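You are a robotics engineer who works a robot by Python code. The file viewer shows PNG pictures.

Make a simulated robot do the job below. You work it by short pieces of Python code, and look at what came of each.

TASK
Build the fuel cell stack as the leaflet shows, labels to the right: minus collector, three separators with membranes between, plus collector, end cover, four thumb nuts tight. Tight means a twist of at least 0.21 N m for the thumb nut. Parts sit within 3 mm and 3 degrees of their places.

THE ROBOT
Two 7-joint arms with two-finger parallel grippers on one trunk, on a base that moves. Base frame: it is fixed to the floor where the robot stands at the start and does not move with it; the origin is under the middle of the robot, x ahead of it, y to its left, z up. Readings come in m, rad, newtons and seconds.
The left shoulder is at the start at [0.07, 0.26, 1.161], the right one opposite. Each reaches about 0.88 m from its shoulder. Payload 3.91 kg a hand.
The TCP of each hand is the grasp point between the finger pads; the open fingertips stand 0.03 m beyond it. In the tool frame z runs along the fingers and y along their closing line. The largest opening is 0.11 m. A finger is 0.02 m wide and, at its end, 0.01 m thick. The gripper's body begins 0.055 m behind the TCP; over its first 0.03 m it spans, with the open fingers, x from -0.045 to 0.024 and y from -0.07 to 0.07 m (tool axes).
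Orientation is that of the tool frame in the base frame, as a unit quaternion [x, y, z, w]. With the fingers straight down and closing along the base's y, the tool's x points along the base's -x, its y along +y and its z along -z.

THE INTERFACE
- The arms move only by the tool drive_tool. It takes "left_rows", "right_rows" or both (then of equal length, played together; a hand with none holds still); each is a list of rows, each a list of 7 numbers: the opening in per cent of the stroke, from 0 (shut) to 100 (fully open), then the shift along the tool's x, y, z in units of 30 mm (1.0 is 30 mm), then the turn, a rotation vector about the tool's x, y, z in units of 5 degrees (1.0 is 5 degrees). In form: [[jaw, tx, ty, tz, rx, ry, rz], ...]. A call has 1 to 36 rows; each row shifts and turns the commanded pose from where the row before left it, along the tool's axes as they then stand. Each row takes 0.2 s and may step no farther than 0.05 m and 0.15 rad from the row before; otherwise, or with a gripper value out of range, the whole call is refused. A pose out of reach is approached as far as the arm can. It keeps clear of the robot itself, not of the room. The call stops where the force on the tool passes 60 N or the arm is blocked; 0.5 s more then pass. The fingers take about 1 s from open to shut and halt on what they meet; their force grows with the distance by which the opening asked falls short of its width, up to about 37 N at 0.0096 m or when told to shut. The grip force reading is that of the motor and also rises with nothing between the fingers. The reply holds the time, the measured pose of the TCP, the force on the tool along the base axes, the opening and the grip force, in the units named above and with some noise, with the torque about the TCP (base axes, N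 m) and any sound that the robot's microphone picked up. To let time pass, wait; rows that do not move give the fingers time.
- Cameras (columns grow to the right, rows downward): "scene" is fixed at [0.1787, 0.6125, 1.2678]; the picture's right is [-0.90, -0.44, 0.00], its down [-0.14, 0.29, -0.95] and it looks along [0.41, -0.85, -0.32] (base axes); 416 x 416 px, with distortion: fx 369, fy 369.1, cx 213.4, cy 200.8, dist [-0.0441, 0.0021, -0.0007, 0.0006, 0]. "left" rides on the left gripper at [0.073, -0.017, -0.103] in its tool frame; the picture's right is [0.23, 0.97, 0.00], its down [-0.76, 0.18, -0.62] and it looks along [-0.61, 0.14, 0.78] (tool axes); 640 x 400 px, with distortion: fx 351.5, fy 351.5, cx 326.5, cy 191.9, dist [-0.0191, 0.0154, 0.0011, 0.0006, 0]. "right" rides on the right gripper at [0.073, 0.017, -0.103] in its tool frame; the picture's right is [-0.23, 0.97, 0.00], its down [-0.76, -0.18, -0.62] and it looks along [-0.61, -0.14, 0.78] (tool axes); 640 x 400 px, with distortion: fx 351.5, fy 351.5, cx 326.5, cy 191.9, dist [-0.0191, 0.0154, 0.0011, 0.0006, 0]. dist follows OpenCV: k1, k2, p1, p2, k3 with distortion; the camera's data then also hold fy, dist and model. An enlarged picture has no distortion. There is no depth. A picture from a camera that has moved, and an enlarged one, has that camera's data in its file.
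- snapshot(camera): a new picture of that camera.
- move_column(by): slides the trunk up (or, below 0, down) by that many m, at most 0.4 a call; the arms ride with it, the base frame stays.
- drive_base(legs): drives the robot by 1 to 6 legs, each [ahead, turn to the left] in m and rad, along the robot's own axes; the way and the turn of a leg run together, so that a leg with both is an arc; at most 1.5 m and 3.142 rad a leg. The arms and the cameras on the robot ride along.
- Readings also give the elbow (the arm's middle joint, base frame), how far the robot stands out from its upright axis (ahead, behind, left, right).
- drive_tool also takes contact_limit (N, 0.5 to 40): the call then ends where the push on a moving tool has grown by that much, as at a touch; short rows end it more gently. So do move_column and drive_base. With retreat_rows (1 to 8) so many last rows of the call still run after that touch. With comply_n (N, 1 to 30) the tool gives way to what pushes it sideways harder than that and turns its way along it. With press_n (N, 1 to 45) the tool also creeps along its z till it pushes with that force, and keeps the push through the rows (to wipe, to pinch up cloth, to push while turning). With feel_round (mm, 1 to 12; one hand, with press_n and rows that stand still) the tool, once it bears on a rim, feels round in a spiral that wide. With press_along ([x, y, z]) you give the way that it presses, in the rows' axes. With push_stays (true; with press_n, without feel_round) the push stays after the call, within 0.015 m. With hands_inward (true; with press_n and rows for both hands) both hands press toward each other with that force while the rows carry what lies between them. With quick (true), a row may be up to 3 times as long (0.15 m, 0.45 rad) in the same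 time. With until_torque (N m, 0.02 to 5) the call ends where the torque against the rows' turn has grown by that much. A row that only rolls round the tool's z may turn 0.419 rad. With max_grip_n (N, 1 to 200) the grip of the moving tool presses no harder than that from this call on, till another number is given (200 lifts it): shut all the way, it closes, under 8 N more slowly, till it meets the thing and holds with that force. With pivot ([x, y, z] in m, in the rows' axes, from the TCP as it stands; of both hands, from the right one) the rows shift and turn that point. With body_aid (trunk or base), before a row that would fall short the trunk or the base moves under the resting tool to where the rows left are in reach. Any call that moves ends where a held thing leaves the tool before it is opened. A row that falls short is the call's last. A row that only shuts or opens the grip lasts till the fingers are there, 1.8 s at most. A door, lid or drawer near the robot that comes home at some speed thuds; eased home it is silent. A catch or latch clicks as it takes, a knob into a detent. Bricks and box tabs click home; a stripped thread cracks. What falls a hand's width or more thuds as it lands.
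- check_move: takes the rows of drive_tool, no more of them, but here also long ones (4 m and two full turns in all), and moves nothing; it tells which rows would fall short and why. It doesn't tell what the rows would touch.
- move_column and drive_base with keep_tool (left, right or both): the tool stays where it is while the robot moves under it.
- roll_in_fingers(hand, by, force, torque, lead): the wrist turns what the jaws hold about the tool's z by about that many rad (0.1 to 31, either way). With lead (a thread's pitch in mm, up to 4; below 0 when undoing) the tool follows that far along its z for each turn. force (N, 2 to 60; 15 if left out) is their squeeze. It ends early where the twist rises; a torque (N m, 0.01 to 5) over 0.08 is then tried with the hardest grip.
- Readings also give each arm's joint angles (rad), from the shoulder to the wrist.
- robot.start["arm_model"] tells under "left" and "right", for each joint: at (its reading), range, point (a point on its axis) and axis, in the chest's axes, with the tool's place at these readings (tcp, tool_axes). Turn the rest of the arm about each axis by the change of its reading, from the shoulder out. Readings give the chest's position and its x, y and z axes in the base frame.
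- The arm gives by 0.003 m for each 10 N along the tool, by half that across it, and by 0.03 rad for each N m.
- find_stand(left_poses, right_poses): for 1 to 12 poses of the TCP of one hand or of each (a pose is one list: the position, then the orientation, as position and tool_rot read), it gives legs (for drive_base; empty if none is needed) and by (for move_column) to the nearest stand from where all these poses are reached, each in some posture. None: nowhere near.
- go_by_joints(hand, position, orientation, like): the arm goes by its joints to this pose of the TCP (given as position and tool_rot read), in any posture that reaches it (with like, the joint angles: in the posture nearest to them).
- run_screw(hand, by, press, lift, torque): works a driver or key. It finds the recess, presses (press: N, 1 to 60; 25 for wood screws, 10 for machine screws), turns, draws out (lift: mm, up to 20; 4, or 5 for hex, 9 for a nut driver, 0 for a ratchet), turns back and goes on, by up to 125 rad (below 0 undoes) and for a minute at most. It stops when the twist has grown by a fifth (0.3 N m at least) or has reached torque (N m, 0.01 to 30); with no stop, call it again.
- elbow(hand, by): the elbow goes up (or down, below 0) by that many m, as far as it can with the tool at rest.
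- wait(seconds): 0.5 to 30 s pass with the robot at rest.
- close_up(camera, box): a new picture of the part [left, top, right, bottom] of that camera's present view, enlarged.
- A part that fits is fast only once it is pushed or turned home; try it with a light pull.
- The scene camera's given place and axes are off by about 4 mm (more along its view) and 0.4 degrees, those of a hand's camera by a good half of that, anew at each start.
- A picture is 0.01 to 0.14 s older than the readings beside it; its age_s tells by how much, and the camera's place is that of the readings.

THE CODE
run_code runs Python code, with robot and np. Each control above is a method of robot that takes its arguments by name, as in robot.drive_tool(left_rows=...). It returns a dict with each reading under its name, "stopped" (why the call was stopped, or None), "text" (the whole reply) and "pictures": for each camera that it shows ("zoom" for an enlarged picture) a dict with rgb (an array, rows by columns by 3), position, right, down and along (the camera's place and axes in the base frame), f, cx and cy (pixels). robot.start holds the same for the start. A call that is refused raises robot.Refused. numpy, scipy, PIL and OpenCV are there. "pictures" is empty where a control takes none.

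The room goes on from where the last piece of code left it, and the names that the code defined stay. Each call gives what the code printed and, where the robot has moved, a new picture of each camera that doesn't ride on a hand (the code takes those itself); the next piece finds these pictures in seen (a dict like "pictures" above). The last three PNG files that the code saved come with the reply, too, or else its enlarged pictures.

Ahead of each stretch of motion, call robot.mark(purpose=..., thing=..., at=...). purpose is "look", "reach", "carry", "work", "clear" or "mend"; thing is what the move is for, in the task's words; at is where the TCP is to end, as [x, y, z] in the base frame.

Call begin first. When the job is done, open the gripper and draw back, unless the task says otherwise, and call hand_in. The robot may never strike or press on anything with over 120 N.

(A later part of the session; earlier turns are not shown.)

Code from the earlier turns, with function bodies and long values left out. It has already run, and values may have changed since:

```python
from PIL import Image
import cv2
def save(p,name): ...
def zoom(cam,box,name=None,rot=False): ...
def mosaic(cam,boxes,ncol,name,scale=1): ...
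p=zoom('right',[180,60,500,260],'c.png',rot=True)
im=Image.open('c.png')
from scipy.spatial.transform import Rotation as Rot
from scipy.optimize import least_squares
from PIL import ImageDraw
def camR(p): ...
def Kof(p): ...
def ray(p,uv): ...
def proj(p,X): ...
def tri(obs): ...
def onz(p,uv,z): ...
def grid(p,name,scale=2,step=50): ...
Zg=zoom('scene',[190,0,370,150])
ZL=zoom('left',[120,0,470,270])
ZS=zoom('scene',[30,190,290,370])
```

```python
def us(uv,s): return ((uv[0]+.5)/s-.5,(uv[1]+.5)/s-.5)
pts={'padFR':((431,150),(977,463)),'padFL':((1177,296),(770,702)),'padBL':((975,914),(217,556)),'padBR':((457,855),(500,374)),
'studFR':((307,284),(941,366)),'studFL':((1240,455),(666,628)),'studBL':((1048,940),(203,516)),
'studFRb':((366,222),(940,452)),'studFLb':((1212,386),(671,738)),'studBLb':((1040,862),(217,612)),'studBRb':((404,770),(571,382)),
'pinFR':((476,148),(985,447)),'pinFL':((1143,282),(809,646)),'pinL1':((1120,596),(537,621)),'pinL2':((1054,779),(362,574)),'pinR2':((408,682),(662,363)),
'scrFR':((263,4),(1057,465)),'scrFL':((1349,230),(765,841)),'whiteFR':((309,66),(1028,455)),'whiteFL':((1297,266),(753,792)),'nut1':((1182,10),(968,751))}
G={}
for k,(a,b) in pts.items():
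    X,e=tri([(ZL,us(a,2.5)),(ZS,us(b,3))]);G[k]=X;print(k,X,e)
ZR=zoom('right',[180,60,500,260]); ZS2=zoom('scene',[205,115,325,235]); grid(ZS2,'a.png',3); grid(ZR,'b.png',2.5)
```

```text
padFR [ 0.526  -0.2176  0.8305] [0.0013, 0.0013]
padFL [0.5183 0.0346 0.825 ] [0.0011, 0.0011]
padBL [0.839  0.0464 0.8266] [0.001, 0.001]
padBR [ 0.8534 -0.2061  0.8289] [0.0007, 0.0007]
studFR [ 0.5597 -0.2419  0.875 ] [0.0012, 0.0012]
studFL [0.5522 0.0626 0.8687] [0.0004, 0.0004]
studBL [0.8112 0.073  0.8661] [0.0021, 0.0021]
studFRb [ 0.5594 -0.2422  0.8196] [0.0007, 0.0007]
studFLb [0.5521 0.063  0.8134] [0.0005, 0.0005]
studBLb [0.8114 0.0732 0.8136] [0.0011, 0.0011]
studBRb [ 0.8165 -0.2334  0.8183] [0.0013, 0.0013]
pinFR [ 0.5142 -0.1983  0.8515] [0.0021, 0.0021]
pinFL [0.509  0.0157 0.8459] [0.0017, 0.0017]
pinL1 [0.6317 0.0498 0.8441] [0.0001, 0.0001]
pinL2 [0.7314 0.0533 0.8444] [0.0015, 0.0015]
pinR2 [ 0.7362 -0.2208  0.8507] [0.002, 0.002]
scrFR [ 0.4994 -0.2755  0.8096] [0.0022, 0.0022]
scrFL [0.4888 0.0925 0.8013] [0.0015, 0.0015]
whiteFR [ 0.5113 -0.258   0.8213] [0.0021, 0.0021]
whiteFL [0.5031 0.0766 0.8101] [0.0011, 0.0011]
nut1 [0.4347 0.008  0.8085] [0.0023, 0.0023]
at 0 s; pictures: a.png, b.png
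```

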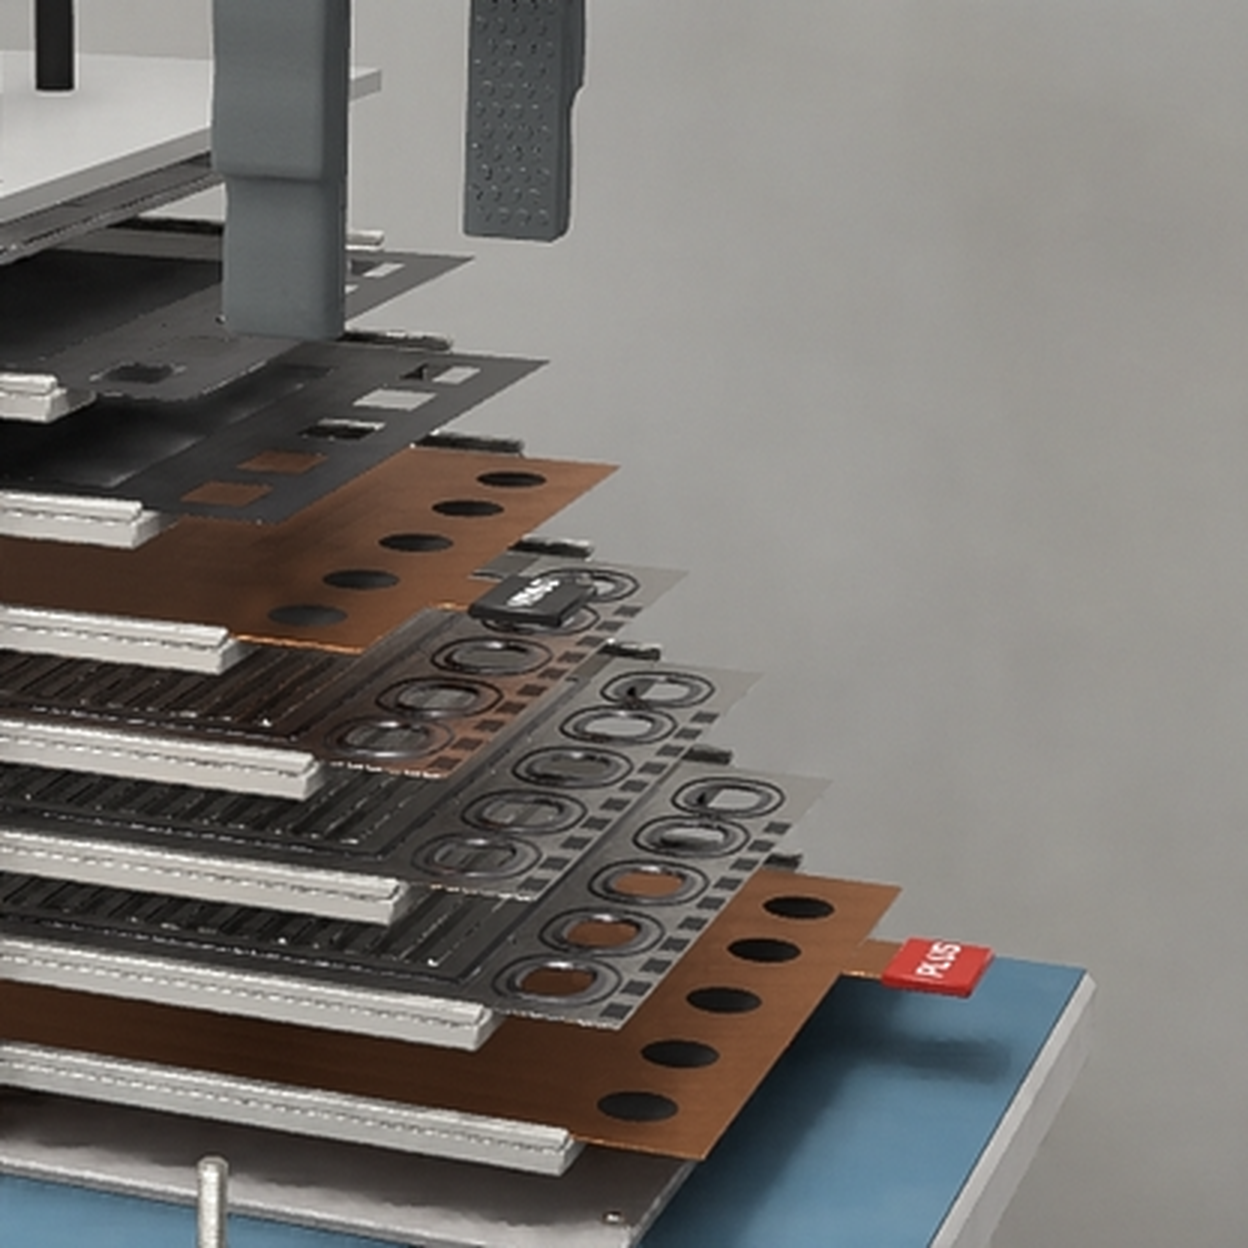

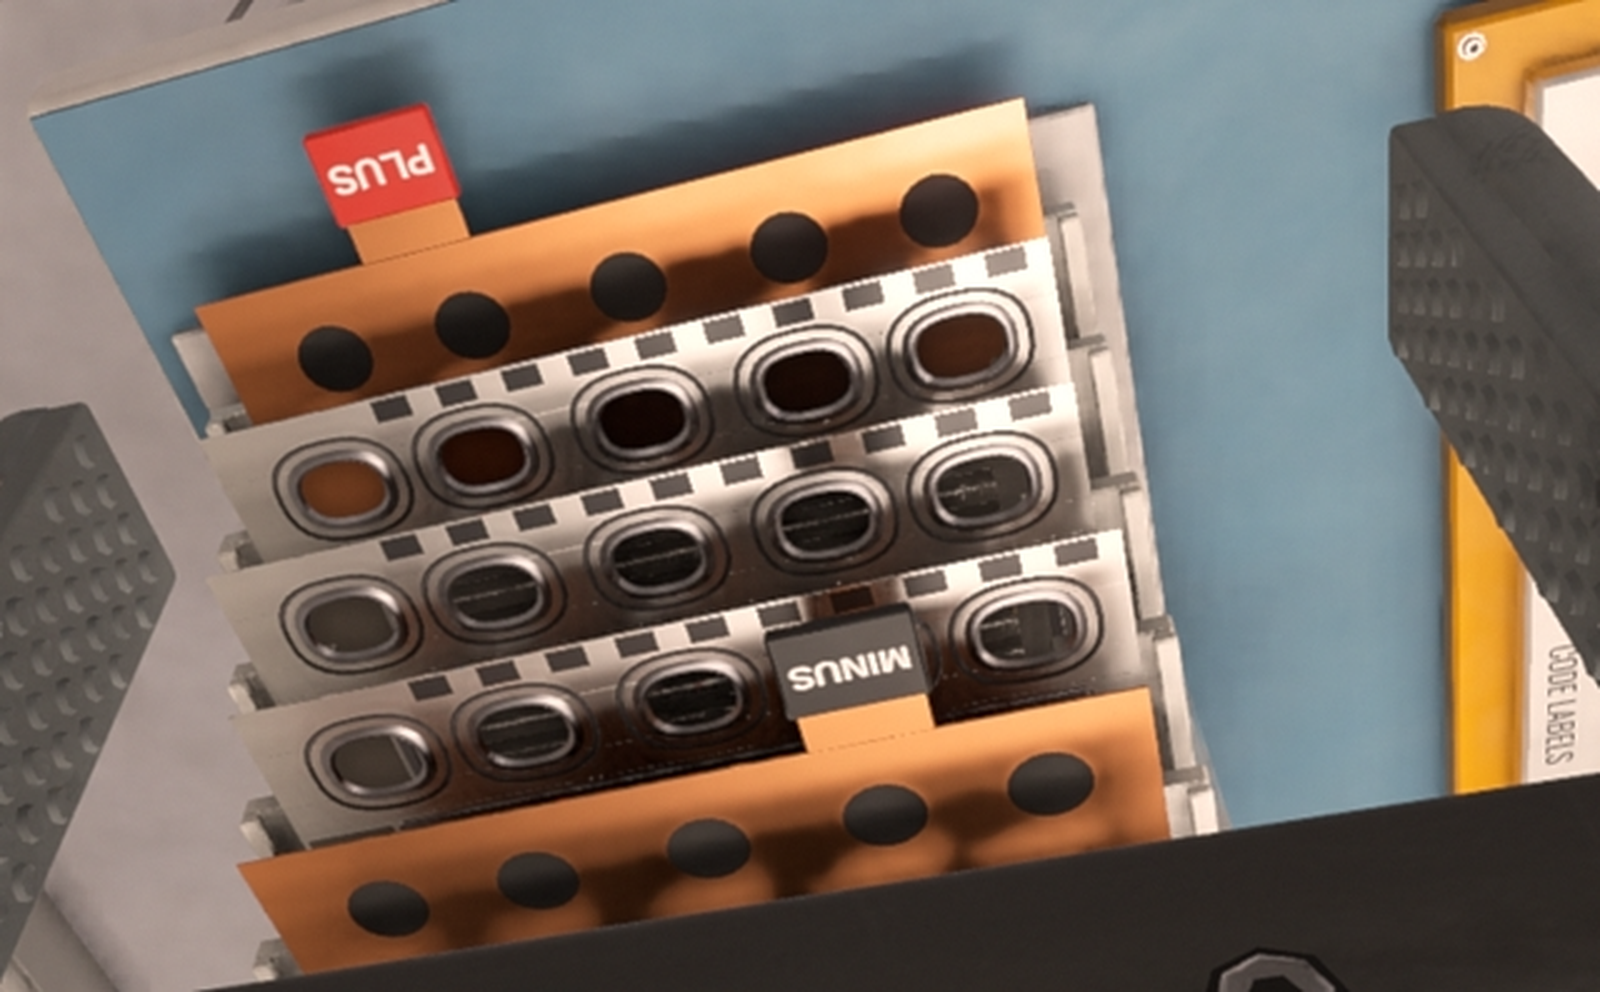

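```python
pts={'plusFL':((1023,98),(705,1159)),'plusFR':((195,308),(902,887)),'s3FL':((1047,237),(621,1029)),'s3FR':((199,440),(834,780)),
's2FL':((1073,383),(530,900)),'s2FR':((209,578),(763,672)),'s1FL':((1119,528),(444,776)),'s1FR':((231,717),(688,570)),
'minFL':((1148,687),(363,651)),'minFR':((238,864),(621,466)),'tabFR':((33,120),(1086,968)),
'plusD1':((938,210),(637,1105)),'plusD3':((628,286),(723,1000)),'plusD5':((335,358),(798,908)),'minD1':((1051,783),(308,615)),'minD3':((708,848),(415,542)),'minD5':((388,908),(511,479))}
for k,(a,b) in pts.items():
    X,e=tri([(ZR,us(a,2.5)),(ZS2,us(b,3))]);G[k]=X;print(k,X,e)
print(tri([(ZR,us((1472,46),2.5)),(ZS,us((1057,465),3))]), tri([(ZR,us((1472,46),2.5)),(ZL,us((263,4),2.5))]))
print('table FL',onz(ZS,us((950,955),3),0.785))
print(robot.start['text'])
```

```text
plusFL [ 0.4764 -0.4155  0.8266] [0.0016, 0.0016]
plusFR [ 0.4836 -0.6753  0.8318] [0.0003, 0.0003]
s3FL [ 0.5041 -0.4168  0.8628] [0.0008, 0.0008]
s3FR [ 0.5105 -0.6765  0.8675] [0.0002, 0.0002]
s2FL [ 0.5332 -0.4176  0.8981] [0.0006, 0.0006]
s2FR [ 0.5379 -0.6758  0.9039] [0.001, 0.001]
s1FL [ 0.5597 -0.4134  0.9341] [0.0012, 0.0012]
s1FR [ 0.5655 -0.6721  0.9384] [0.002, 0.002]
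minFL [ 0.5871 -0.4143  0.9691] [0.0012, 0.0012]
minFR [ 0.5922 -0.6731  0.9729] [0.0024, 0.0024]
tabFR [ 0.425  -0.7123  0.7988] [0.0017, 0.0017]
plusD1 [ 0.5061 -0.4448  0.8275] [0.0002, 0.0002]
plusD3 [ 0.5085 -0.5425  0.8289] [0.0001, 0.0001]
plusD5 [ 0.511  -0.6398  0.8305] [0.0001, 0.0001]
minD1 [ 0.6165 -0.4432  0.9694] [0.0019, 0.0019]
minD3 [ 0.6192 -0.5415  0.9705] [0.0026, 0.0026]
minD5 [ 0.6207 -0.6384  0.972 ] [0.0028, 0.0028]
(array([ 0.5001, -0.282 ,  0.8065]), [0.0007, 0.0007]) (array([ 0.5043, -0.2793,  0.7989]), [0.0001, 0.0001])
table FL [0.3986 0.1028 0.785 ]
time: 0.0
left_position: [0.4506, -0.0753, 1.1649]
left_tool_rot: [-0.001, 1.0, 0.0, -0.001]
left_contact_force: [0.2, 0.1, -0.1]
left_moment: [-0.03, -0.03, 0.03]
left_width: 0.1099
left_grasp_force: 0.1
left_joint angles: [2.477, -0.223, -1.991, 1.414, -1.045, 0.965, -3.0]
left_elbow: [0.3057, 0.1493, 1.4409]
right_position: [0.3496, -0.4749, 1.2199]
right_tool_rot: [0.0, 1.0, 0.0, 0.001]
right_contact_force: [0.2, 0.6, -0.3]
right_moment: [-0.01, -0.01, 0.0]
right_width: 0.1102
right_grasp_force: 0.1
right_joint angles: [0.014, 2.454, 0.241, 1.916, -1.4, 0.899, 2.107]
right_elbow: [0.0979, -0.4941, 1.4589]
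trunk travel left (down, up): [-0.671, 0.269]
robot x, y, heading: [0.0003, -0.0015, 0.005]
stands out: [0.498, 0.284, 0.328, 0.576]
chest position: [-0.0, -0.0005, 1.1617]
chest axes: [[1.0, 0.0, -0.0001], [0.0, 1.0, 0.0002], [0.0001, -0.0002, 1.0]]
at 0 s; pictures: none, as the robot has not moved
```

```python
import time
def hires(cam,box,k=6):
    base={'scene':(416,416,369.),'left':(640,400,351.5),'right':(640,400,351.5)}[cam]
    tw,th=base[0]/k,base[1]/k
    nx=max(1,int(np.ceil((box[2]-box[0]-4)/(tw-6))));ny=max(1,int(np.ceil((box[3]-box[1]-4)/(th-6))))
    xs=np.linspace(box[0],box[2]-tw,nx) if nx>1 else [np.clip((box[0]+box[2]-tw)/2,0,base[0]-tw)]
    ys=np.linspace(box[1],box[3]-th,ny) if ny>1 else [np.clip((box[1]+box[3]-th)/2,0,base[1]-th)]
    ps=[zoom(cam,[x,y,x+tw,y+th]) for y in ys for x in xs]
    F=base[2]*k
    ext=np.array([[-p['cx']/p['f'],-p['cy']/p['f'],(p['rgb'].shape[1]-1-p['cx'])/p['f'],(p['rgb'].shape[0]-1-p['cy'])/p['f']] for p in ps])
    x0,y0=ext[:,:2].min(0);x1,y1=ext[:,2:].max(0)
    W,H=int((x1-x0)*F),int((y1-y0)*F);cx,cy=-x0*F,-y0*F
    acc=np.zeros((H,W,3),np.float32);wt=np.zeros((H,W),np.float32)
    for p in ps:
        s=F/p['f'];M=np.array([[s,0,cx-s*p['cx']],[0,s,cy-s*p['cy']]])
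        h,w=p['rgb'].shape[:2]
        ww=np.minimum.outer(np.minimum(np.arange(h),np.arange(h)[::-1]),np.minimum(np.arange(w),np.arange(w)[::-1])).astype(np.float32)
        im=cv2.warpAffine(p['rgb'].astype(np.float32),M,(W,H),flags=cv2.INTER_CUBIC,borderMode=cv2.BORDER_REPLICATE);w2=cv2.warpAffine(ww,M,(W,H))
        acc+=im*w2[...,None];wt+=w2
    q={kk:np.mean([p[kk] for p in ps],0) for kk in ['position','right','down','along']}
    q.update(f=F,cx=cx,cy=cy,rgb=np.clip(acc/np.maximum(wt,1e-6)[...,None],0,255).astype(np.uint8),cam=cam,n=len(ps))
    return q
t=time.time()
HS=hires('scene',[30,60,360,380]);print(HS['rgb'].shape,HS['n'],time.time()-t)
HL=hires('left',[0,0,470,270],4);print(HL['rgb'].shape,HL['n'],time.time()-t)
HR=hires('right',[170,0,640,260],4);print(HR['rgb'].shape,HR['n'],time.time()-t)
save(HS,'a.png');save(HL,'b.png');save(HR,'c.png')
```

```text
(1960, 2025, 3) 30 25.212082624435425
(1087, 1899, 3) 12 35.90605092048645
(1046, 1898, 3) 12 47.050352573394775
at 0 s; pictures: b.png, c.png
```

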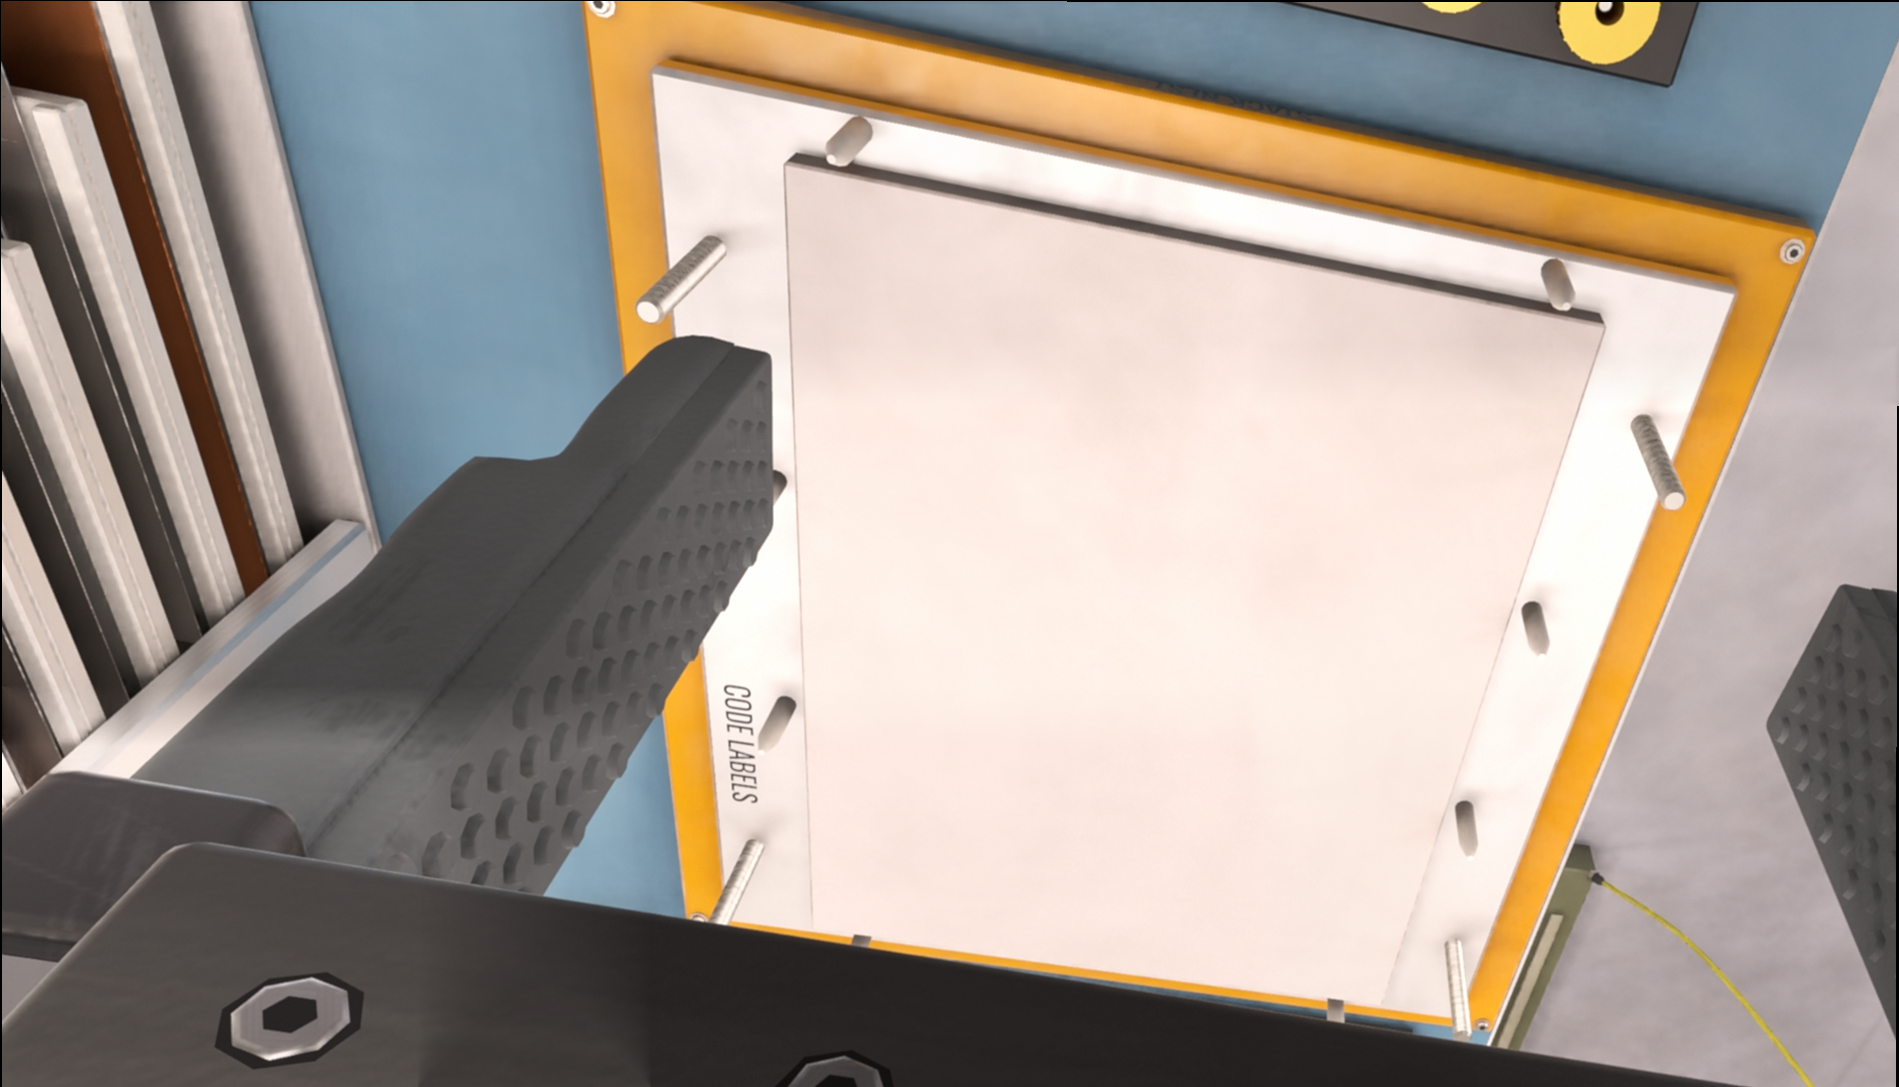

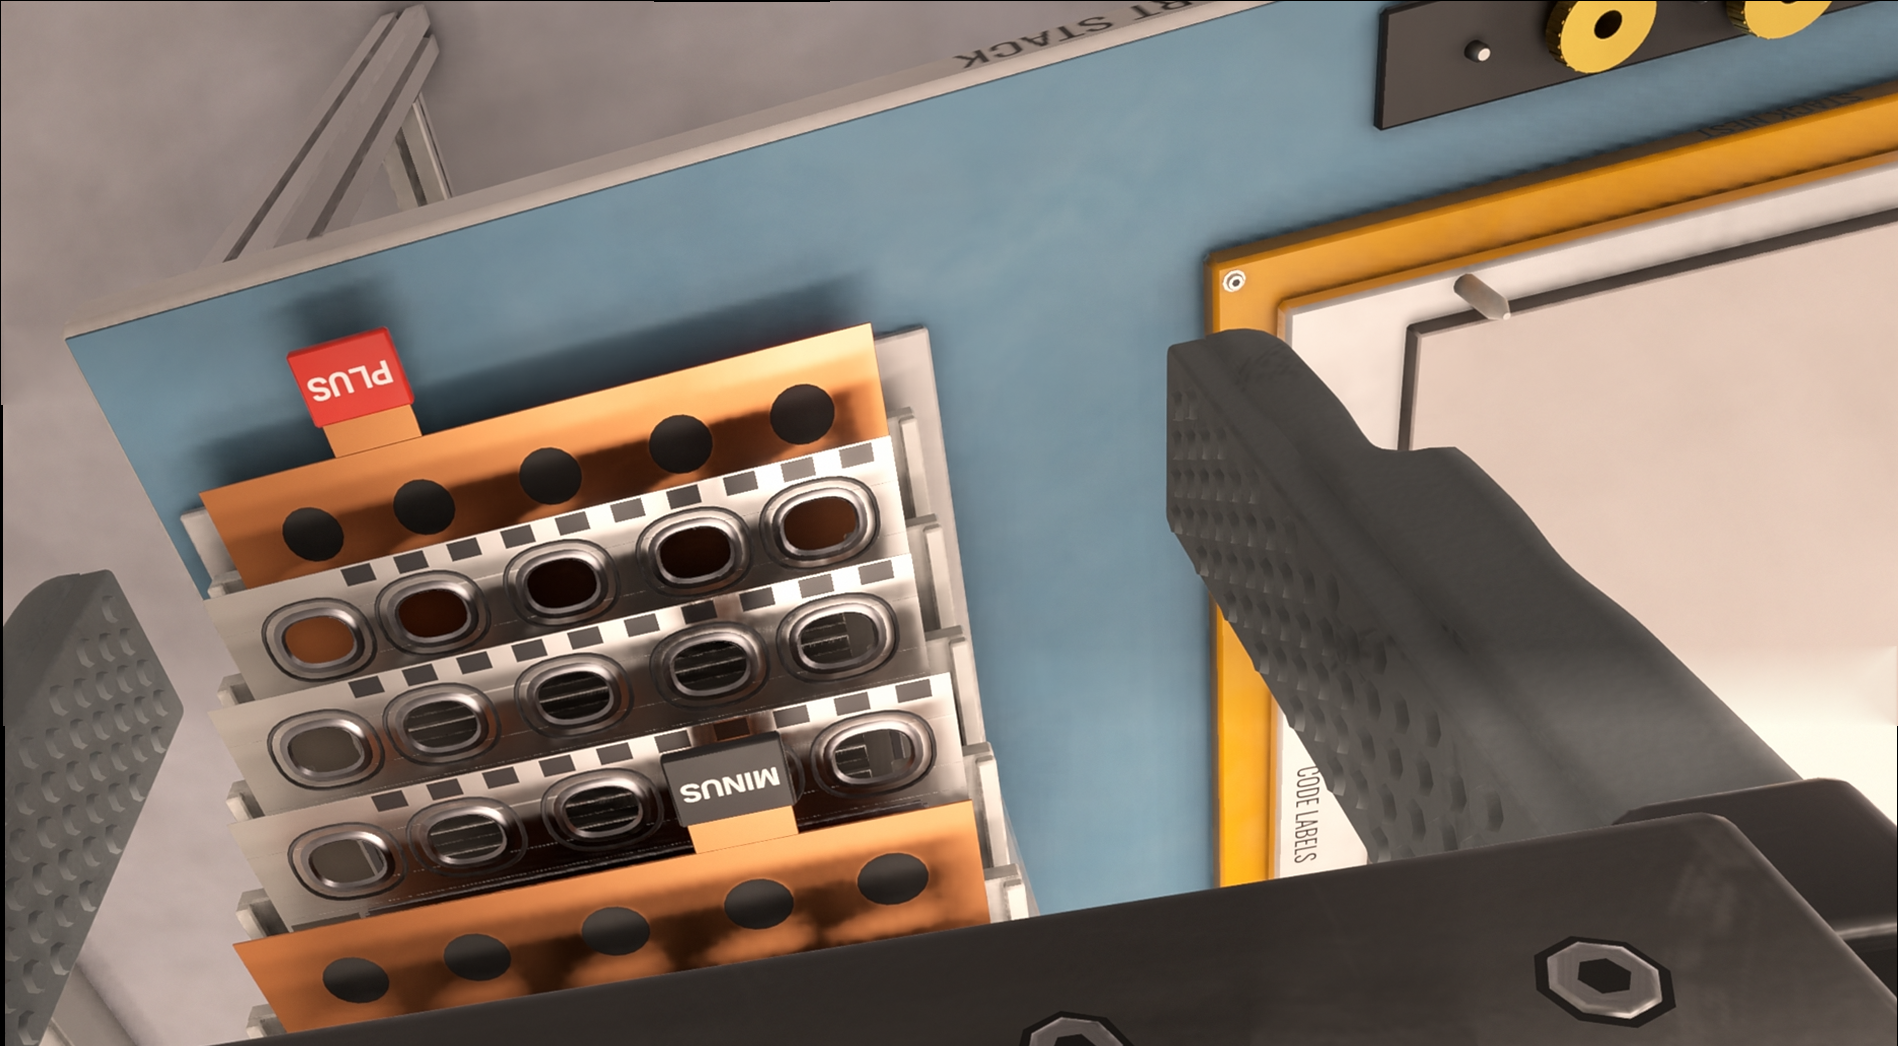

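```python
def crops(items,name,half=24,sc=4,ncol=8):
    S=2*half*sc;n=len(items);nrow=(n+ncol-1)//ncol
    M=Image.new('RGB',(S*min(n,ncol),S*nrow))
    for i,(lab,p,uv) in enumerate(items):
        A=np.array([[sc,0,S/2-.5-sc*uv[0]],[0,sc,S/2-.5-sc*uv[1]]],float)
        im=Image.fromarray(cv2.warpAffine(p['rgb'],A,(S,S),flags=cv2.INTER_CUBIC));d=ImageDraw.Draw(im)
        c=S//2
        for a in (-1,1):
            d.line([(c+a*5,c),(c+a*14,c)],fill=(255,0,0));d.line([(c,c+a*5),(c,c+a*14)],fill=(255,0,0))
        d.rectangle([0,0,S-1,S-1],outline=(0,255,0));d.rectangle([1,1,7*len(lab)+4,12],fill=(0,0,0));d.text((3,1),lab,fill=(255,255,0))
        M.paste(im,((i%ncol)*S,(i//ncol)*S))
    M.save(name)
def xfer(p,uv,q):
    o,v=ray(p,uv);return proj(q,np.array(q['position'])+v)[0]
oS={}
for k,b in {'padFR':(977,463),'padFL':(770,702),'padBL':(217,556),'padBR':(500,374),'studFR':(941,366),'studFL':(666,628),'studBL':(203,516),'studBR':(565,300),'pinFR':(985,447),'pinFL':(809,646),'pinL1':(537,621),'pinL2':(362,574),'pinR2':(662,363),'pinR1':(807,389),'pinBR':(467,349),'pinBL':(209,499),'scrFR':(1057,465),'scrFL':(765,841),'scrBL':(75,636),'nut1':(968,751),'nut2':(1014,696),'nut3':(1048,619),'nut4':(1092,568),'peg':(1108,551)}.items(): oS[k]=xfer(ZS,us(b,3),HS)
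for k,(a,b) in pts.items(): oS[k]=xfer(ZS2,us(b,3),HS)
crops([(k,HS,v) for k,v in oS.items()],'a.png')
oL={'padFR':(784,164),'padFL':(1605,324),'padBL':(1381,1004),'padBR':(813,933),'studFR':(648,311),'studFL':(1674,500),'studBL':(1463,1034),'pinFR':(831,160),'pinFL':(1567,306),'pinL1':(1543,656),'pinL2':(1471,857),'pinR2':(762,752),'scrFR':(600,5),'scrFL':(1793,252),'scrBL':(1483,1026),'nut1':(1609,13)}
oR={'padFR':(1419,334),'pinFR':(1507,316),'scrFR':(1235,282),'peg':(1483,54),'nut4':(1608,23),'tabFR':(68,340)}
for k,(a,b) in pts.items():
    if k not in oR: oR[k]=xfer(ZR,us(a,2.5),HR)
crops([(k,HL,v) for k,v in oL.items()]+[('R'+k,HR,v) for k,v in oR.items()],'b.png')
```

```text
at 0 s; pictures: a.png, b.png
```

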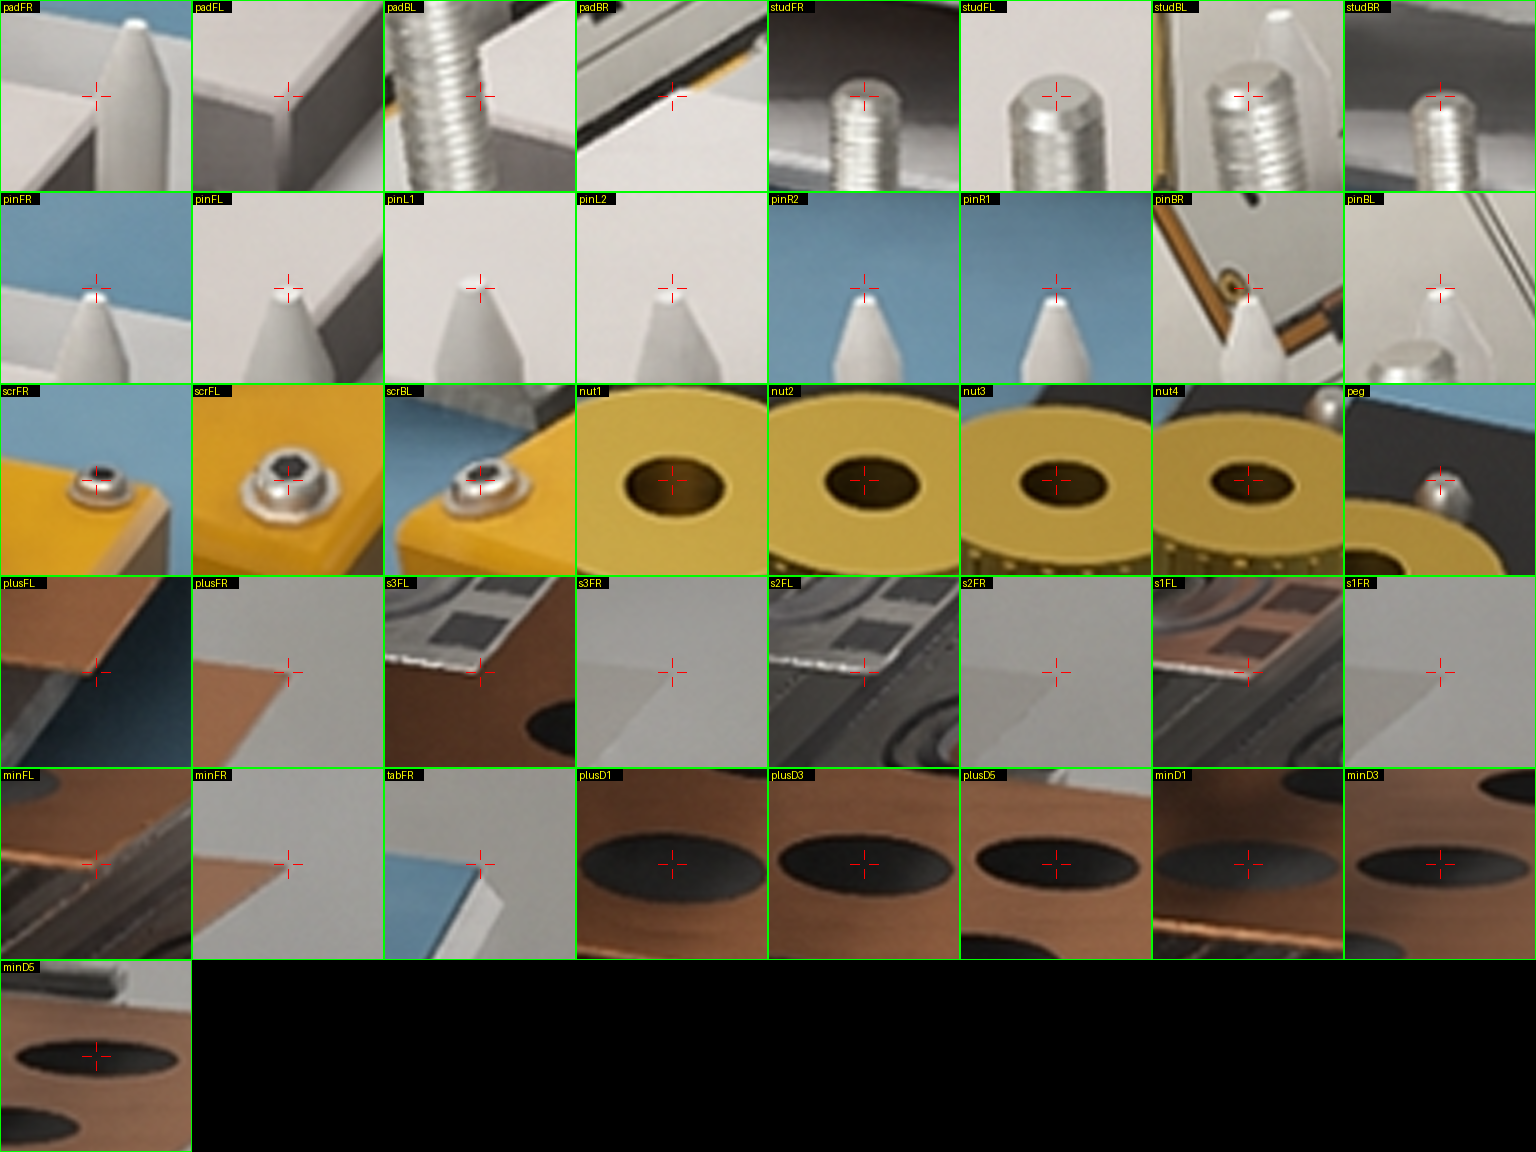

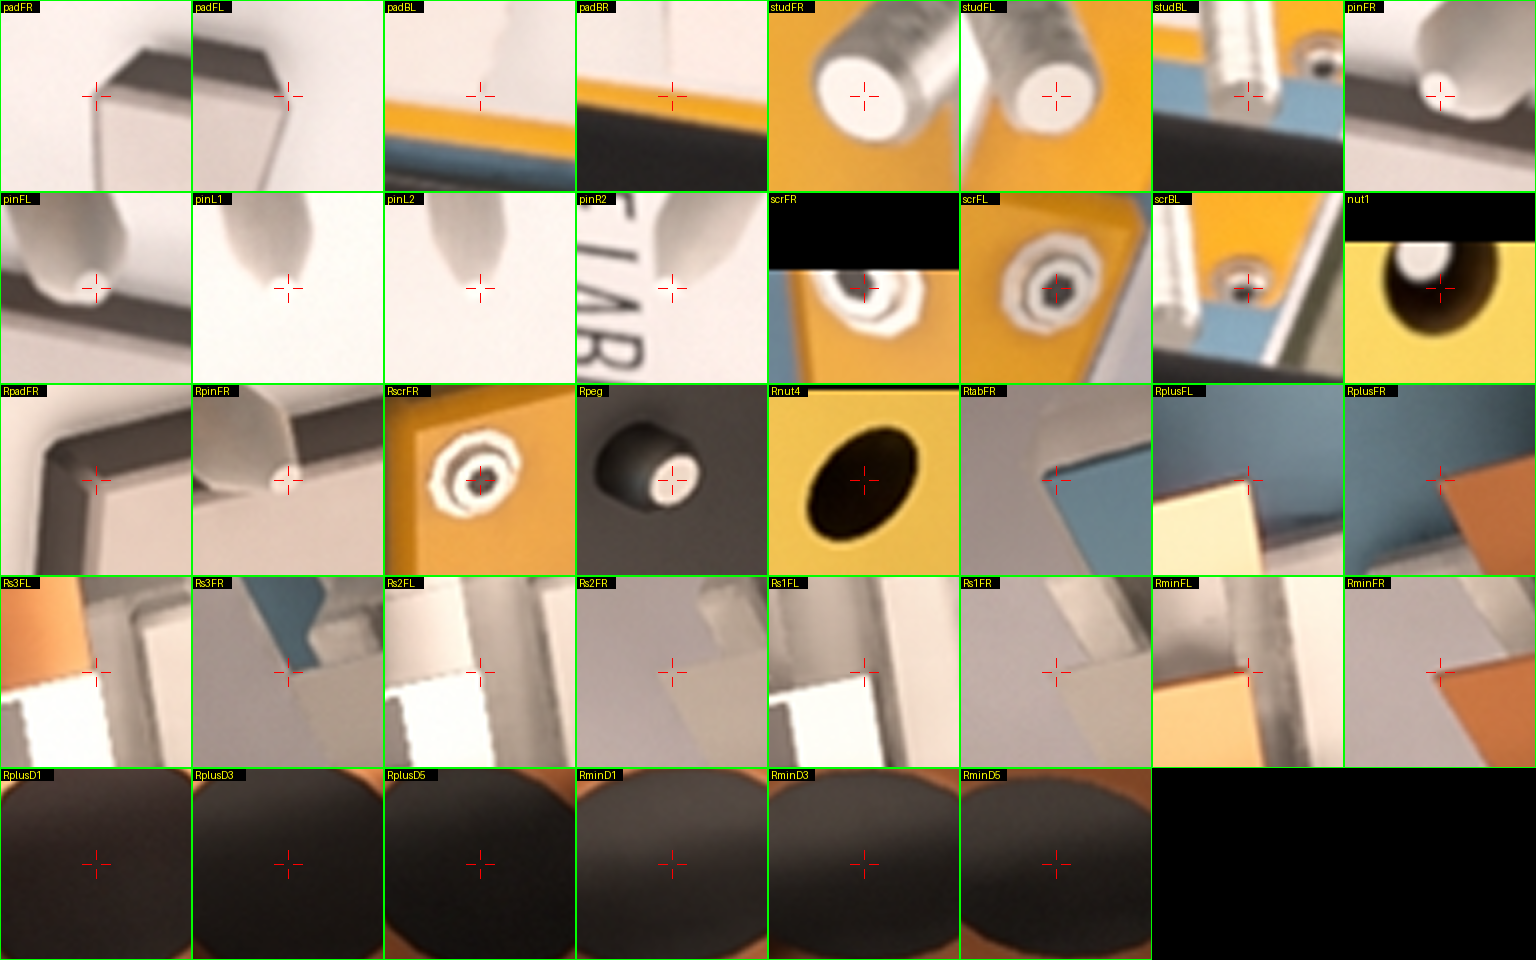

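```python
cS=dict(padFL=(-4,10),studFR=(0,-11),studFL=(0,-8),studBL=(2,-23),studBR=(2,0),pinFR=(-1,9),pinFL=(0,8),pinL1=(-5,-5),pinL2=(-2,7),pinR2=(2,11),pinR1=(0,13),pinBR=(0,11),pinBL=(0,6),scrFR=(4,-6),scrFL=(0,-13),scrBL=(3,-7),nut1=(2,7),nut2=(8,3),nut3=(8,4),nut4=(4,3),peg=(3,-4),plusFL=(-4,-1),plusFR=(3,2),s3FL=(-4,-2),s3FR=(0,2),s2FL=(15,-4),s2FR=(0,3),s1FL=(5,3),s1FR=(0,0),minFL=(3,0),minFR=(2,1),tabFR=(-2,2),plusD1=(2,4),plusD3=(1,1),plusD5=(1,0),minD1=(0,2),minD3=(2,3),minD5=(0,2))
cL=dict(padFR=(2,-3),padFL=(-2,3),padBL=(2,8),padBR=(-2,-8),studFR=(-2,3),studFL=(-2,3),studBL=(-4,9),pinFR=(-2,-3),pinFL=(-3,0),pinL1=(-3,1),pinL2=(0,2),pinR2=(-3,3),scrFR=(-9,-6),scrFL=(1,3),scrBL=(-5,5),nut1=(0,-15))
cR=dict(padFR=(-1,1),pinFR=(-3,-2),scrFR=(1,0),peg=(2,0),nut4=(-2,4),tabFR=(-10,0),plusFL=(1,0),plusFR=(-3,2),s3FL=(0,0),s3FR=(0,3),s2FL=(0,-2),s2FR=(-10,0),s1FL=(2,2),s1FR=(-3,0),minFL=(0,-1),minFR=(-6,5))
OS={k:np.array(oS[k])+np.array(v)/4 for k,v in cS.items()}
OL={k:np.array(oL[k])+np.array(v)/4 for k,v in cL.items()}
OR={k:np.array(oR[k])+np.array(v)/4 for k,v in cR.items()}
def blob(p,uv,fn,half=50):
    u,v=int(uv[0]),int(uv[1]);u0=max(u-half,0);v0=max(v-half,0)
    im=p['rgb'][v0:v+half,u0:u+half].astype(float);m=fn(im).astype(np.uint8)
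    n,lab,st,ce=cv2.connectedComponentsWithStats(m);l=lab[v-v0,u-u0]
    return ce[l]+[u0,v0],st[l]
for k in ['plusD1','plusD3','plusD5','minD1','minD3','minD5']:
    c,st=blob(HR,oR[k],lambda im:(im[...,0]-im[...,2])<0.45*im[...,0]+4);print(k,c-oR[k],st);OR[k]=c
def adj(p,d):
    q=dict(p);R=camR(p);R2=Rot.from_rotvec(d[3:6]).as_matrix()@R
    q['position']=np.array(p['position'])+R.T@d[:3];q['right'],q['down'],q['along']=R2
    if len(d)>6:
        q['f']=p['f']*(1+d[6])
        if 'fy' in p:q['fy']=p['fy']*(1+d[6])
    return q
def Rz(a): return Rot.from_rotvec([0,0,a]).as_matrix()
P0=dict(fx=.685,fy=-.085,fa=.035,sa=.129,sb=.152,sz=.87,px=.172,py=.107,pz=.847,qx=.05,qy=.137,cx=.19,cy=.184,cz=.805,l=.163,w=.126,z=.827,W=.13,z0=.828,dz=.035,Dx=.03,Dy=.098,nz=.808)
for n,x in zip(['plus','s3','s2','s1','min'],[.48,.507,.535,.562,.59]): P0[n+'x']=x;P0[n+'y']=-.545;P0[n+'a']=.02
for i in range(1,5): P0['n%dx'%i]=.435;P0['n%dy'%i]=.008-.05*(i-1)
P0.update(pegx=.44,pegy=-.2,pegz=.8,tabx=.425,taby=-.712,tabz=.79)
def model(P):
    X={};R=Rz(P['fa']);c=np.array([P['fx'],P['fy'],0])
    for fb,sx in (('F',-1),('B',1)):
        for lr,sy in (('L',1),('R',-1)):
            X['stud'+fb+lr]=c+R@[sx*P['sa'],sy*P['sb'],P['sz']];X['pin'+fb+lr]=c+R@[sx*P['px'],sy*P['py'],P['pz']]
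            X['pin'+lr+('1' if sx<0 else '2')]=c+R@[sx*P['qx'],sy*P['qy'],P['pz']];X['scr'+fb+lr]=c+R@[sx*P['cx'],sy*P['cy'],P['cz']];X['pad'+fb+lr]=c+R@[sx*P['l'],sy*P['w'],P['z']]
    for i,n in enumerate(['plus','s3','s2','s1','min']):
        c=np.array([P[n+'x'],P[n+'y'],P['z0']+i*P['dz']]);R=Rz(P[n+'a'])
        X[n+'FL']=c+R@[0,P['W'],0];X[n+'FR']=c+R@[0,-P['W'],0]
        for j,s in ((1,1),(3,0),(5,-1)): X[n+'D%d'%j]=c+R@[P['Dx'],s*P['Dy'],0]
    for i in range(1,5): X['nut%d'%i]=np.array([P['n%dx'%i],P['n%dy'%i],P['nz']])
    X['peg']=np.array([P['pegx'],P['pegy'],P['pegz']]);X['tabFR']=np.array([P['tabx'],P['taby'],P['tabz']])
    return X
keys=list(P0)
def res(x,sf=1e-5,show=False):
    P=dict(zip(keys,x[21:]));X=model(P);r=[]
    for i,(H,O) in enumerate(((HS,OS),(HL,OL),(HR,OR))):
        d=x[7*i:7*i+7];q=adj(H,d);e=proj(q,[X[k] for k in O])-np.array(list(O.values()));r+=list(e.ravel()/.8)
        if show: print({k:tuple(np.round(v,1)) for k,v in zip(O,e) if np.abs(v).max()>1.3}, np.sqrt((e**2).mean()))
        s=np.array([.003,.003,.005,.005,.005,.005])*(1 if i==0 else .6);r+=list(d[:6]/s)+[d[6]/sf]
    return np.array(r)
for sf in (1e-5,.01):
    sol=least_squares(res,np.r_[np.zeros(21),list(P0.values())],args=(sf,),x_scale=1e-3,loss='soft_l1',f_scale=2)
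    res(sol.x,sf,True);print(sol.cost);print(sol.x[:21].reshape(3,7));print({k:round(float(v),4) for k,v in zip(keys,sol.x[21:])})
```

```text
plusD1 [0.7992 0.9989] [  20   23   62   57 2770]
plusD3 [0.0399 1.128 ] [  21   25   61   54 2568]
plusD5 [0.2776 0.7127] [  22   27   58   51 2325]
minD1 [-0.191   0.7625] [  17   27   69   49 2643]
minD3 [0.0711 0.3918] [  18   27   67   48 2483]
minD5 [0.2569 0.5775] [  19   30   64   44 2210]
{'minFL': (np.float64(-1.7), np.float64(0.3))} 0.5116252512307647
{'padBR': (np.float64(-0.1), np.float64(-1.4)), 'studBL': (np.float64(0.8), np.float64(2.4))} 0.6449314068840926
{'plusFL': (np.float64(5.6), np.float64(-2.8)), 'plusFR': (np.float64(5.1), np.float64(-1.7)), 'minFL': (np.float64(6.2), np.float64(-1.9)), 'minFR': (np.float64(5.9), np.float64(-0.8)), 'plusD3': (np.float64(-1.3), np.float64(0.8)), 'plusD5': (np.float64(-1.7), np.float64(1.4)), 'minD1': (np.float64(-1.7), np.float64(0.4)), 'minD5': (np.float64(-1.5), np.float64(1.3))} 1.9411617877910579
92.8393132189256
[[-0.003   0.0015  0.0075  0.0061  0.0014 -0.0024  0.    ]
 [ 0.0005  0.0004 -0.0013 -0.0014 -0.0012 -0.0011 -0.    ]
 [-0.0007 -0.0006 -0.002   0.0019 -0.0003  0.0043 -0.    ]]
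{'fx': 0.6894, 'fy': -0.0849, 'fa': 0.0359, 'sa': 0.1298, 'sb': 0.1557, 'sz': 0.8654, 'px': 0.1748, 'py': 0.11, 'pz': 0.8404, 'qx': 0.05, 'qy': 0.14, 'cx': 0.1927, 'cy': 0.1879, 'cz': 0.7993, 'l': 0.1646, 'w': 0.1293, 'z': 0.8201, 'W': 0.1346, 'z0': 0.8167, 'dz': 0.0359, 'Dx': 0.0293, 'Dy': 0.101, 'nz': 0.8034, 'plusx': 0.4858, 'plusy': -0.5476, 'plusa': 0.0366, 's3x': 0.5141, 's3y': -0.5511, 's3a': 0.0354, 's2x': 0.5423, 's2y': -0.5519, 's2a': 0.0359, 's1x': 0.57, 's1y': -0.5471, 's1a': 0.0369, 'minx': 0.5974, 'miny': -0.5459, 'mina': 0.0368, 'n1x': 0.436, 'n1y': 0.0111, 'n2x': 0.4334, 'n2y': -0.0375, 'n3x': 0.4431, 'n3y': -0.1067, 'n4x': 0.4407, 'n4y': -0.1638, 'pegx': 0.4436, 'pegy': -0.1989, 'pegz': 0.796, 'tabx': 0.4319, 'taby': -0.7238, 'tabz': 0.7817}
{'minFL': (np.float64(-1.7), np.float64(0.4))} 0.5104217221811242
{'studBL': (np.float64(0.9), np.float64(2.1))} 0.5987206607243837
{'plusFL': (np.float64(5.6), np.float64(-2.7)), 'plusFR': (np.float64(5.2), np.float64(-1.7)), 'minFL': (np.float64(6.3), np.float64(-1.9)), 'minFR': (np.float64(5.8), np.float64(-0.8)), 'plusD5': (np.float64(-1.7), np.float64(1.5)), 'minD1': (np.float64(-1.7), np.float64(0.4)), 'minD5': (np.float64(-1.5), np.float64(1.3))} 1.9440406613970962
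91.37562000282554
[[-0.0023  0.0003  0.0046  0.0063  0.0006 -0.0022  0.0045]
 [ 0.0004  0.0006 -0.0005 -0.0028 -0.0013 -0.0018 -0.0048]
 [-0.0006 -0.001  -0.0013  0.0013 -0.0009  0.0043 -0.0024]]
{'fx': 0.6874, 'fy': -0.0853, 'fa': 0.0353, 'sa': 0.1294, 'sb': 0.1555, 'sz': 0.8669, 'px': 0.1743, 'py': 0.1098, 'pz': 0.8419, 'qx': 0.0498, 'qy': 0.1398, 'cx': 0.1923, 'cy': 0.1876, 'cz': 0.8009, 'l': 0.1642, 'w': 0.1291, 'z': 0.8217, 'W': 0.1341, 'z0': 0.8184, 'dz': 0.0358, 'Dx': 0.0292, 'Dy': 0.1007, 'nz': 0.805, 'plusx': 0.4843, 'plusy': -0.5468, 'plusa': 0.0366, 's3x': 0.5126, 's3y': -0.5502, 's3a': 0.0353, 's2x': 0.5406, 's2y': -0.551, 's2a': 0.0358, 's1x': 0.5684, 's1y': -0.5462, 's1a': 0.0367, 'minx': 0.5957, 'miny': -0.5451, 'mina': 0.0366, 'n1x': 0.4347, 'n1y': 0.0107, 'n2x': 0.4321, 'n2y': -0.0378, 'n3x': 0.4418, 'n3y': -0.107, 'n4x': 0.4394, 'n4y': -0.164, 'pegx': 0.4423, 'pegy': -0.199, 'pegz': 0.7976, 'tabx': 0.4306, 'taby': -0.7224, 'tabz': 0.7835}
at 0 s; pictures: none, as the robot has not moved
```

```python
P0['Do']=0.002;keys=list(P0)
_model=model
def model(P):
    X=_model(P)
    for k in X:
        if k[-2]=='D': X[k]=X[k]+Rz(P['fa'])@[0,P['Do'],0]
    return X
sol=least_squares(res,np.r_[np.zeros(21),list(P0.values())],x_scale=1e-3,loss='soft_l1',f_scale=2)
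res(sol.x,1e-5,True);print(sol.cost);print(sol.x[:21].reshape(3,7));PP=dict(zip(keys,sol.x[21:]));print({k:round(float(v),4) for k,v in PP.items()})
cov=np.linalg.inv(sol.jac.T@sol.jac);sd=np.sqrt(np.diag(cov));print(sd[:21].reshape(3,7));print({k:round(float(v),4) for k,v in zip(keys,sd[21:])})
DC={'scene':sol.x[:6].copy(),'left':sol.x[7:13].copy(),'right':sol.x[14:20].copy()}
def cut(p,box,name=None,sc=1):
    q=dict(p);x0,y0,x1,y1=[int(b) for b in box];im=p['rgb'][y0:y1,x0:x1]
    if sc!=1: im=cv2.resize(im,None,fx=sc,fy=sc,interpolation=cv2.INTER_CUBIC if sc>1 else cv2.INTER_AREA)
    q['rgb']=im;q['f']=p['f']*sc;q['cx']=(p['cx']-x0+.5)*sc-.5;q['cy']=(p['cy']-y0+.5)*sc-.5
    if 'fy' in p: q['fy']=p['fy']*sc
    if name: save(q,name)
    return q
C1=cut(HS,[470,250,1470,750],'a.png',1.6)
C2=cut(HS,[1080,1200,1580,1700],'b.png',2)
HLf=hires('scene',[0,140,150,285]);save(HLf,'c.png')
```

```text
{'s2FL': (np.float64(-0.9), np.float64(1.4))} 0.4036411536724332
{'padBR': (np.float64(-0.1), np.float64(-1.4)), 'studBL': (np.float64(0.9), np.float64(2.4))} 0.6454556666484624
{} 0.3151088597516537
25.363575593890022
[[-0.0028  0.0019  0.0063  0.0061  0.0016 -0.0022  0.    ]
 [ 0.0004  0.0001 -0.0015 -0.0014 -0.0013 -0.0009 -0.    ]
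 [-0.0004 -0.0002 -0.002   0.0009  0.0014  0.0052 -0.    ]]
{'fx': 0.6896, 'fy': -0.0851, 'fa': 0.0361, 'sa': 0.1301, 'sb': 0.156, 'sz': 0.8647, 'px': 0.1752, 'py': 0.1102, 'pz': 0.8395, 'qx': 0.0501, 'qy': 0.1402, 'cx': 0.1931, 'cy': 0.1882, 'cz': 0.7984, 'l': 0.1649, 'w': 0.1295, 'z': 0.8192, 'W': 0.1349, 'z0': 0.8158, 'dz': 0.036, 'Dx': 0.0291, 'Dy': 0.1011, 'nz': 0.8025, 'plusx': 0.486, 'plusy': -0.5508, 'plusa': 0.0359, 's3x': 0.5142, 's3y': -0.552, 's3a': 0.0358, 's2x': 0.5424, 's2y': -0.5528, 's2a': 0.0364, 's1x': 0.5702, 's1y': -0.5479, 's1a': 0.0377, 'minx': 0.5978, 'miny': -0.5488, 'mina': 0.0365, 'n1x': 0.4358, 'n1y': 0.011, 'n2x': 0.4331, 'n2y': -0.0377, 'n3x': 0.4429, 'n3y': -0.107, 'n4x': 0.4406, 'n4y': -0.1643, 'pegx': 0.4435, 'pegy': -0.1994, 'pegz': 0.7951, 'tabx': 0.4318, 'taby': -0.7252, 'tabz': 0.7808, 'Do': 0.0029}
[[0.0022 0.0021 0.0042 0.0006 0.0019 0.001  0.    ]
 [0.0015 0.0013 0.0019 0.0012 0.0017 0.0017 0.    ]
 [0.0017 0.0014 0.0021 0.0021 0.0024 0.0018 0.    ]]
{'fx': 0.0024, 'fy': 0.0017, 'fa': 0.002, 'sa': 0.0007, 'sb': 0.0008, 'sz': 0.0026, 'px': 0.0009, 'py': 0.0006, 'pz': 0.0027, 'qx': 0.0003, 'qy': 0.0007, 'cx': 0.001, 'cy': 0.001, 'cz': 0.0029, 'l': 0.0009, 'w': 0.0007, 'z': 0.0028, 'W': 0.0007, 'z0': 0.0028, 'dz': 0.0002, 'Dx': 0.0002, 'Dy': 0.0006, 'nz': 0.0029, 'plusx': 0.0021, 'plusy': 0.0023, 'plusa': 0.0023, 's3x': 0.0021, 's3y': 0.0023, 's3a': 0.0025, 's2x': 0.0022, 's2y': 0.0023, 's2a': 0.0026, 's1x': 0.0022, 's1y': 0.0023, 's1a': 0.0027, 'minx': 0.0023, 'miny': 0.0022, 'mina': 0.0027, 'n1x': 0.0017, 'n1y': 0.0018, 'n2x': 0.0017, 'n2y': 0.0017, 'n3x': 0.0017, 'n3y': 0.0017, 'n4x': 0.0017, 'n4y': 0.0016, 'pegx': 0.0017, 'pegy': 0.0015, 'pegz': 0.0029, 'tabx': 0.0022, 'taby': 0.0033, 'tabz': 0.0031, 'Do': 0.0002}
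at 0 s; pictures: a.png, b.png, c.png
```

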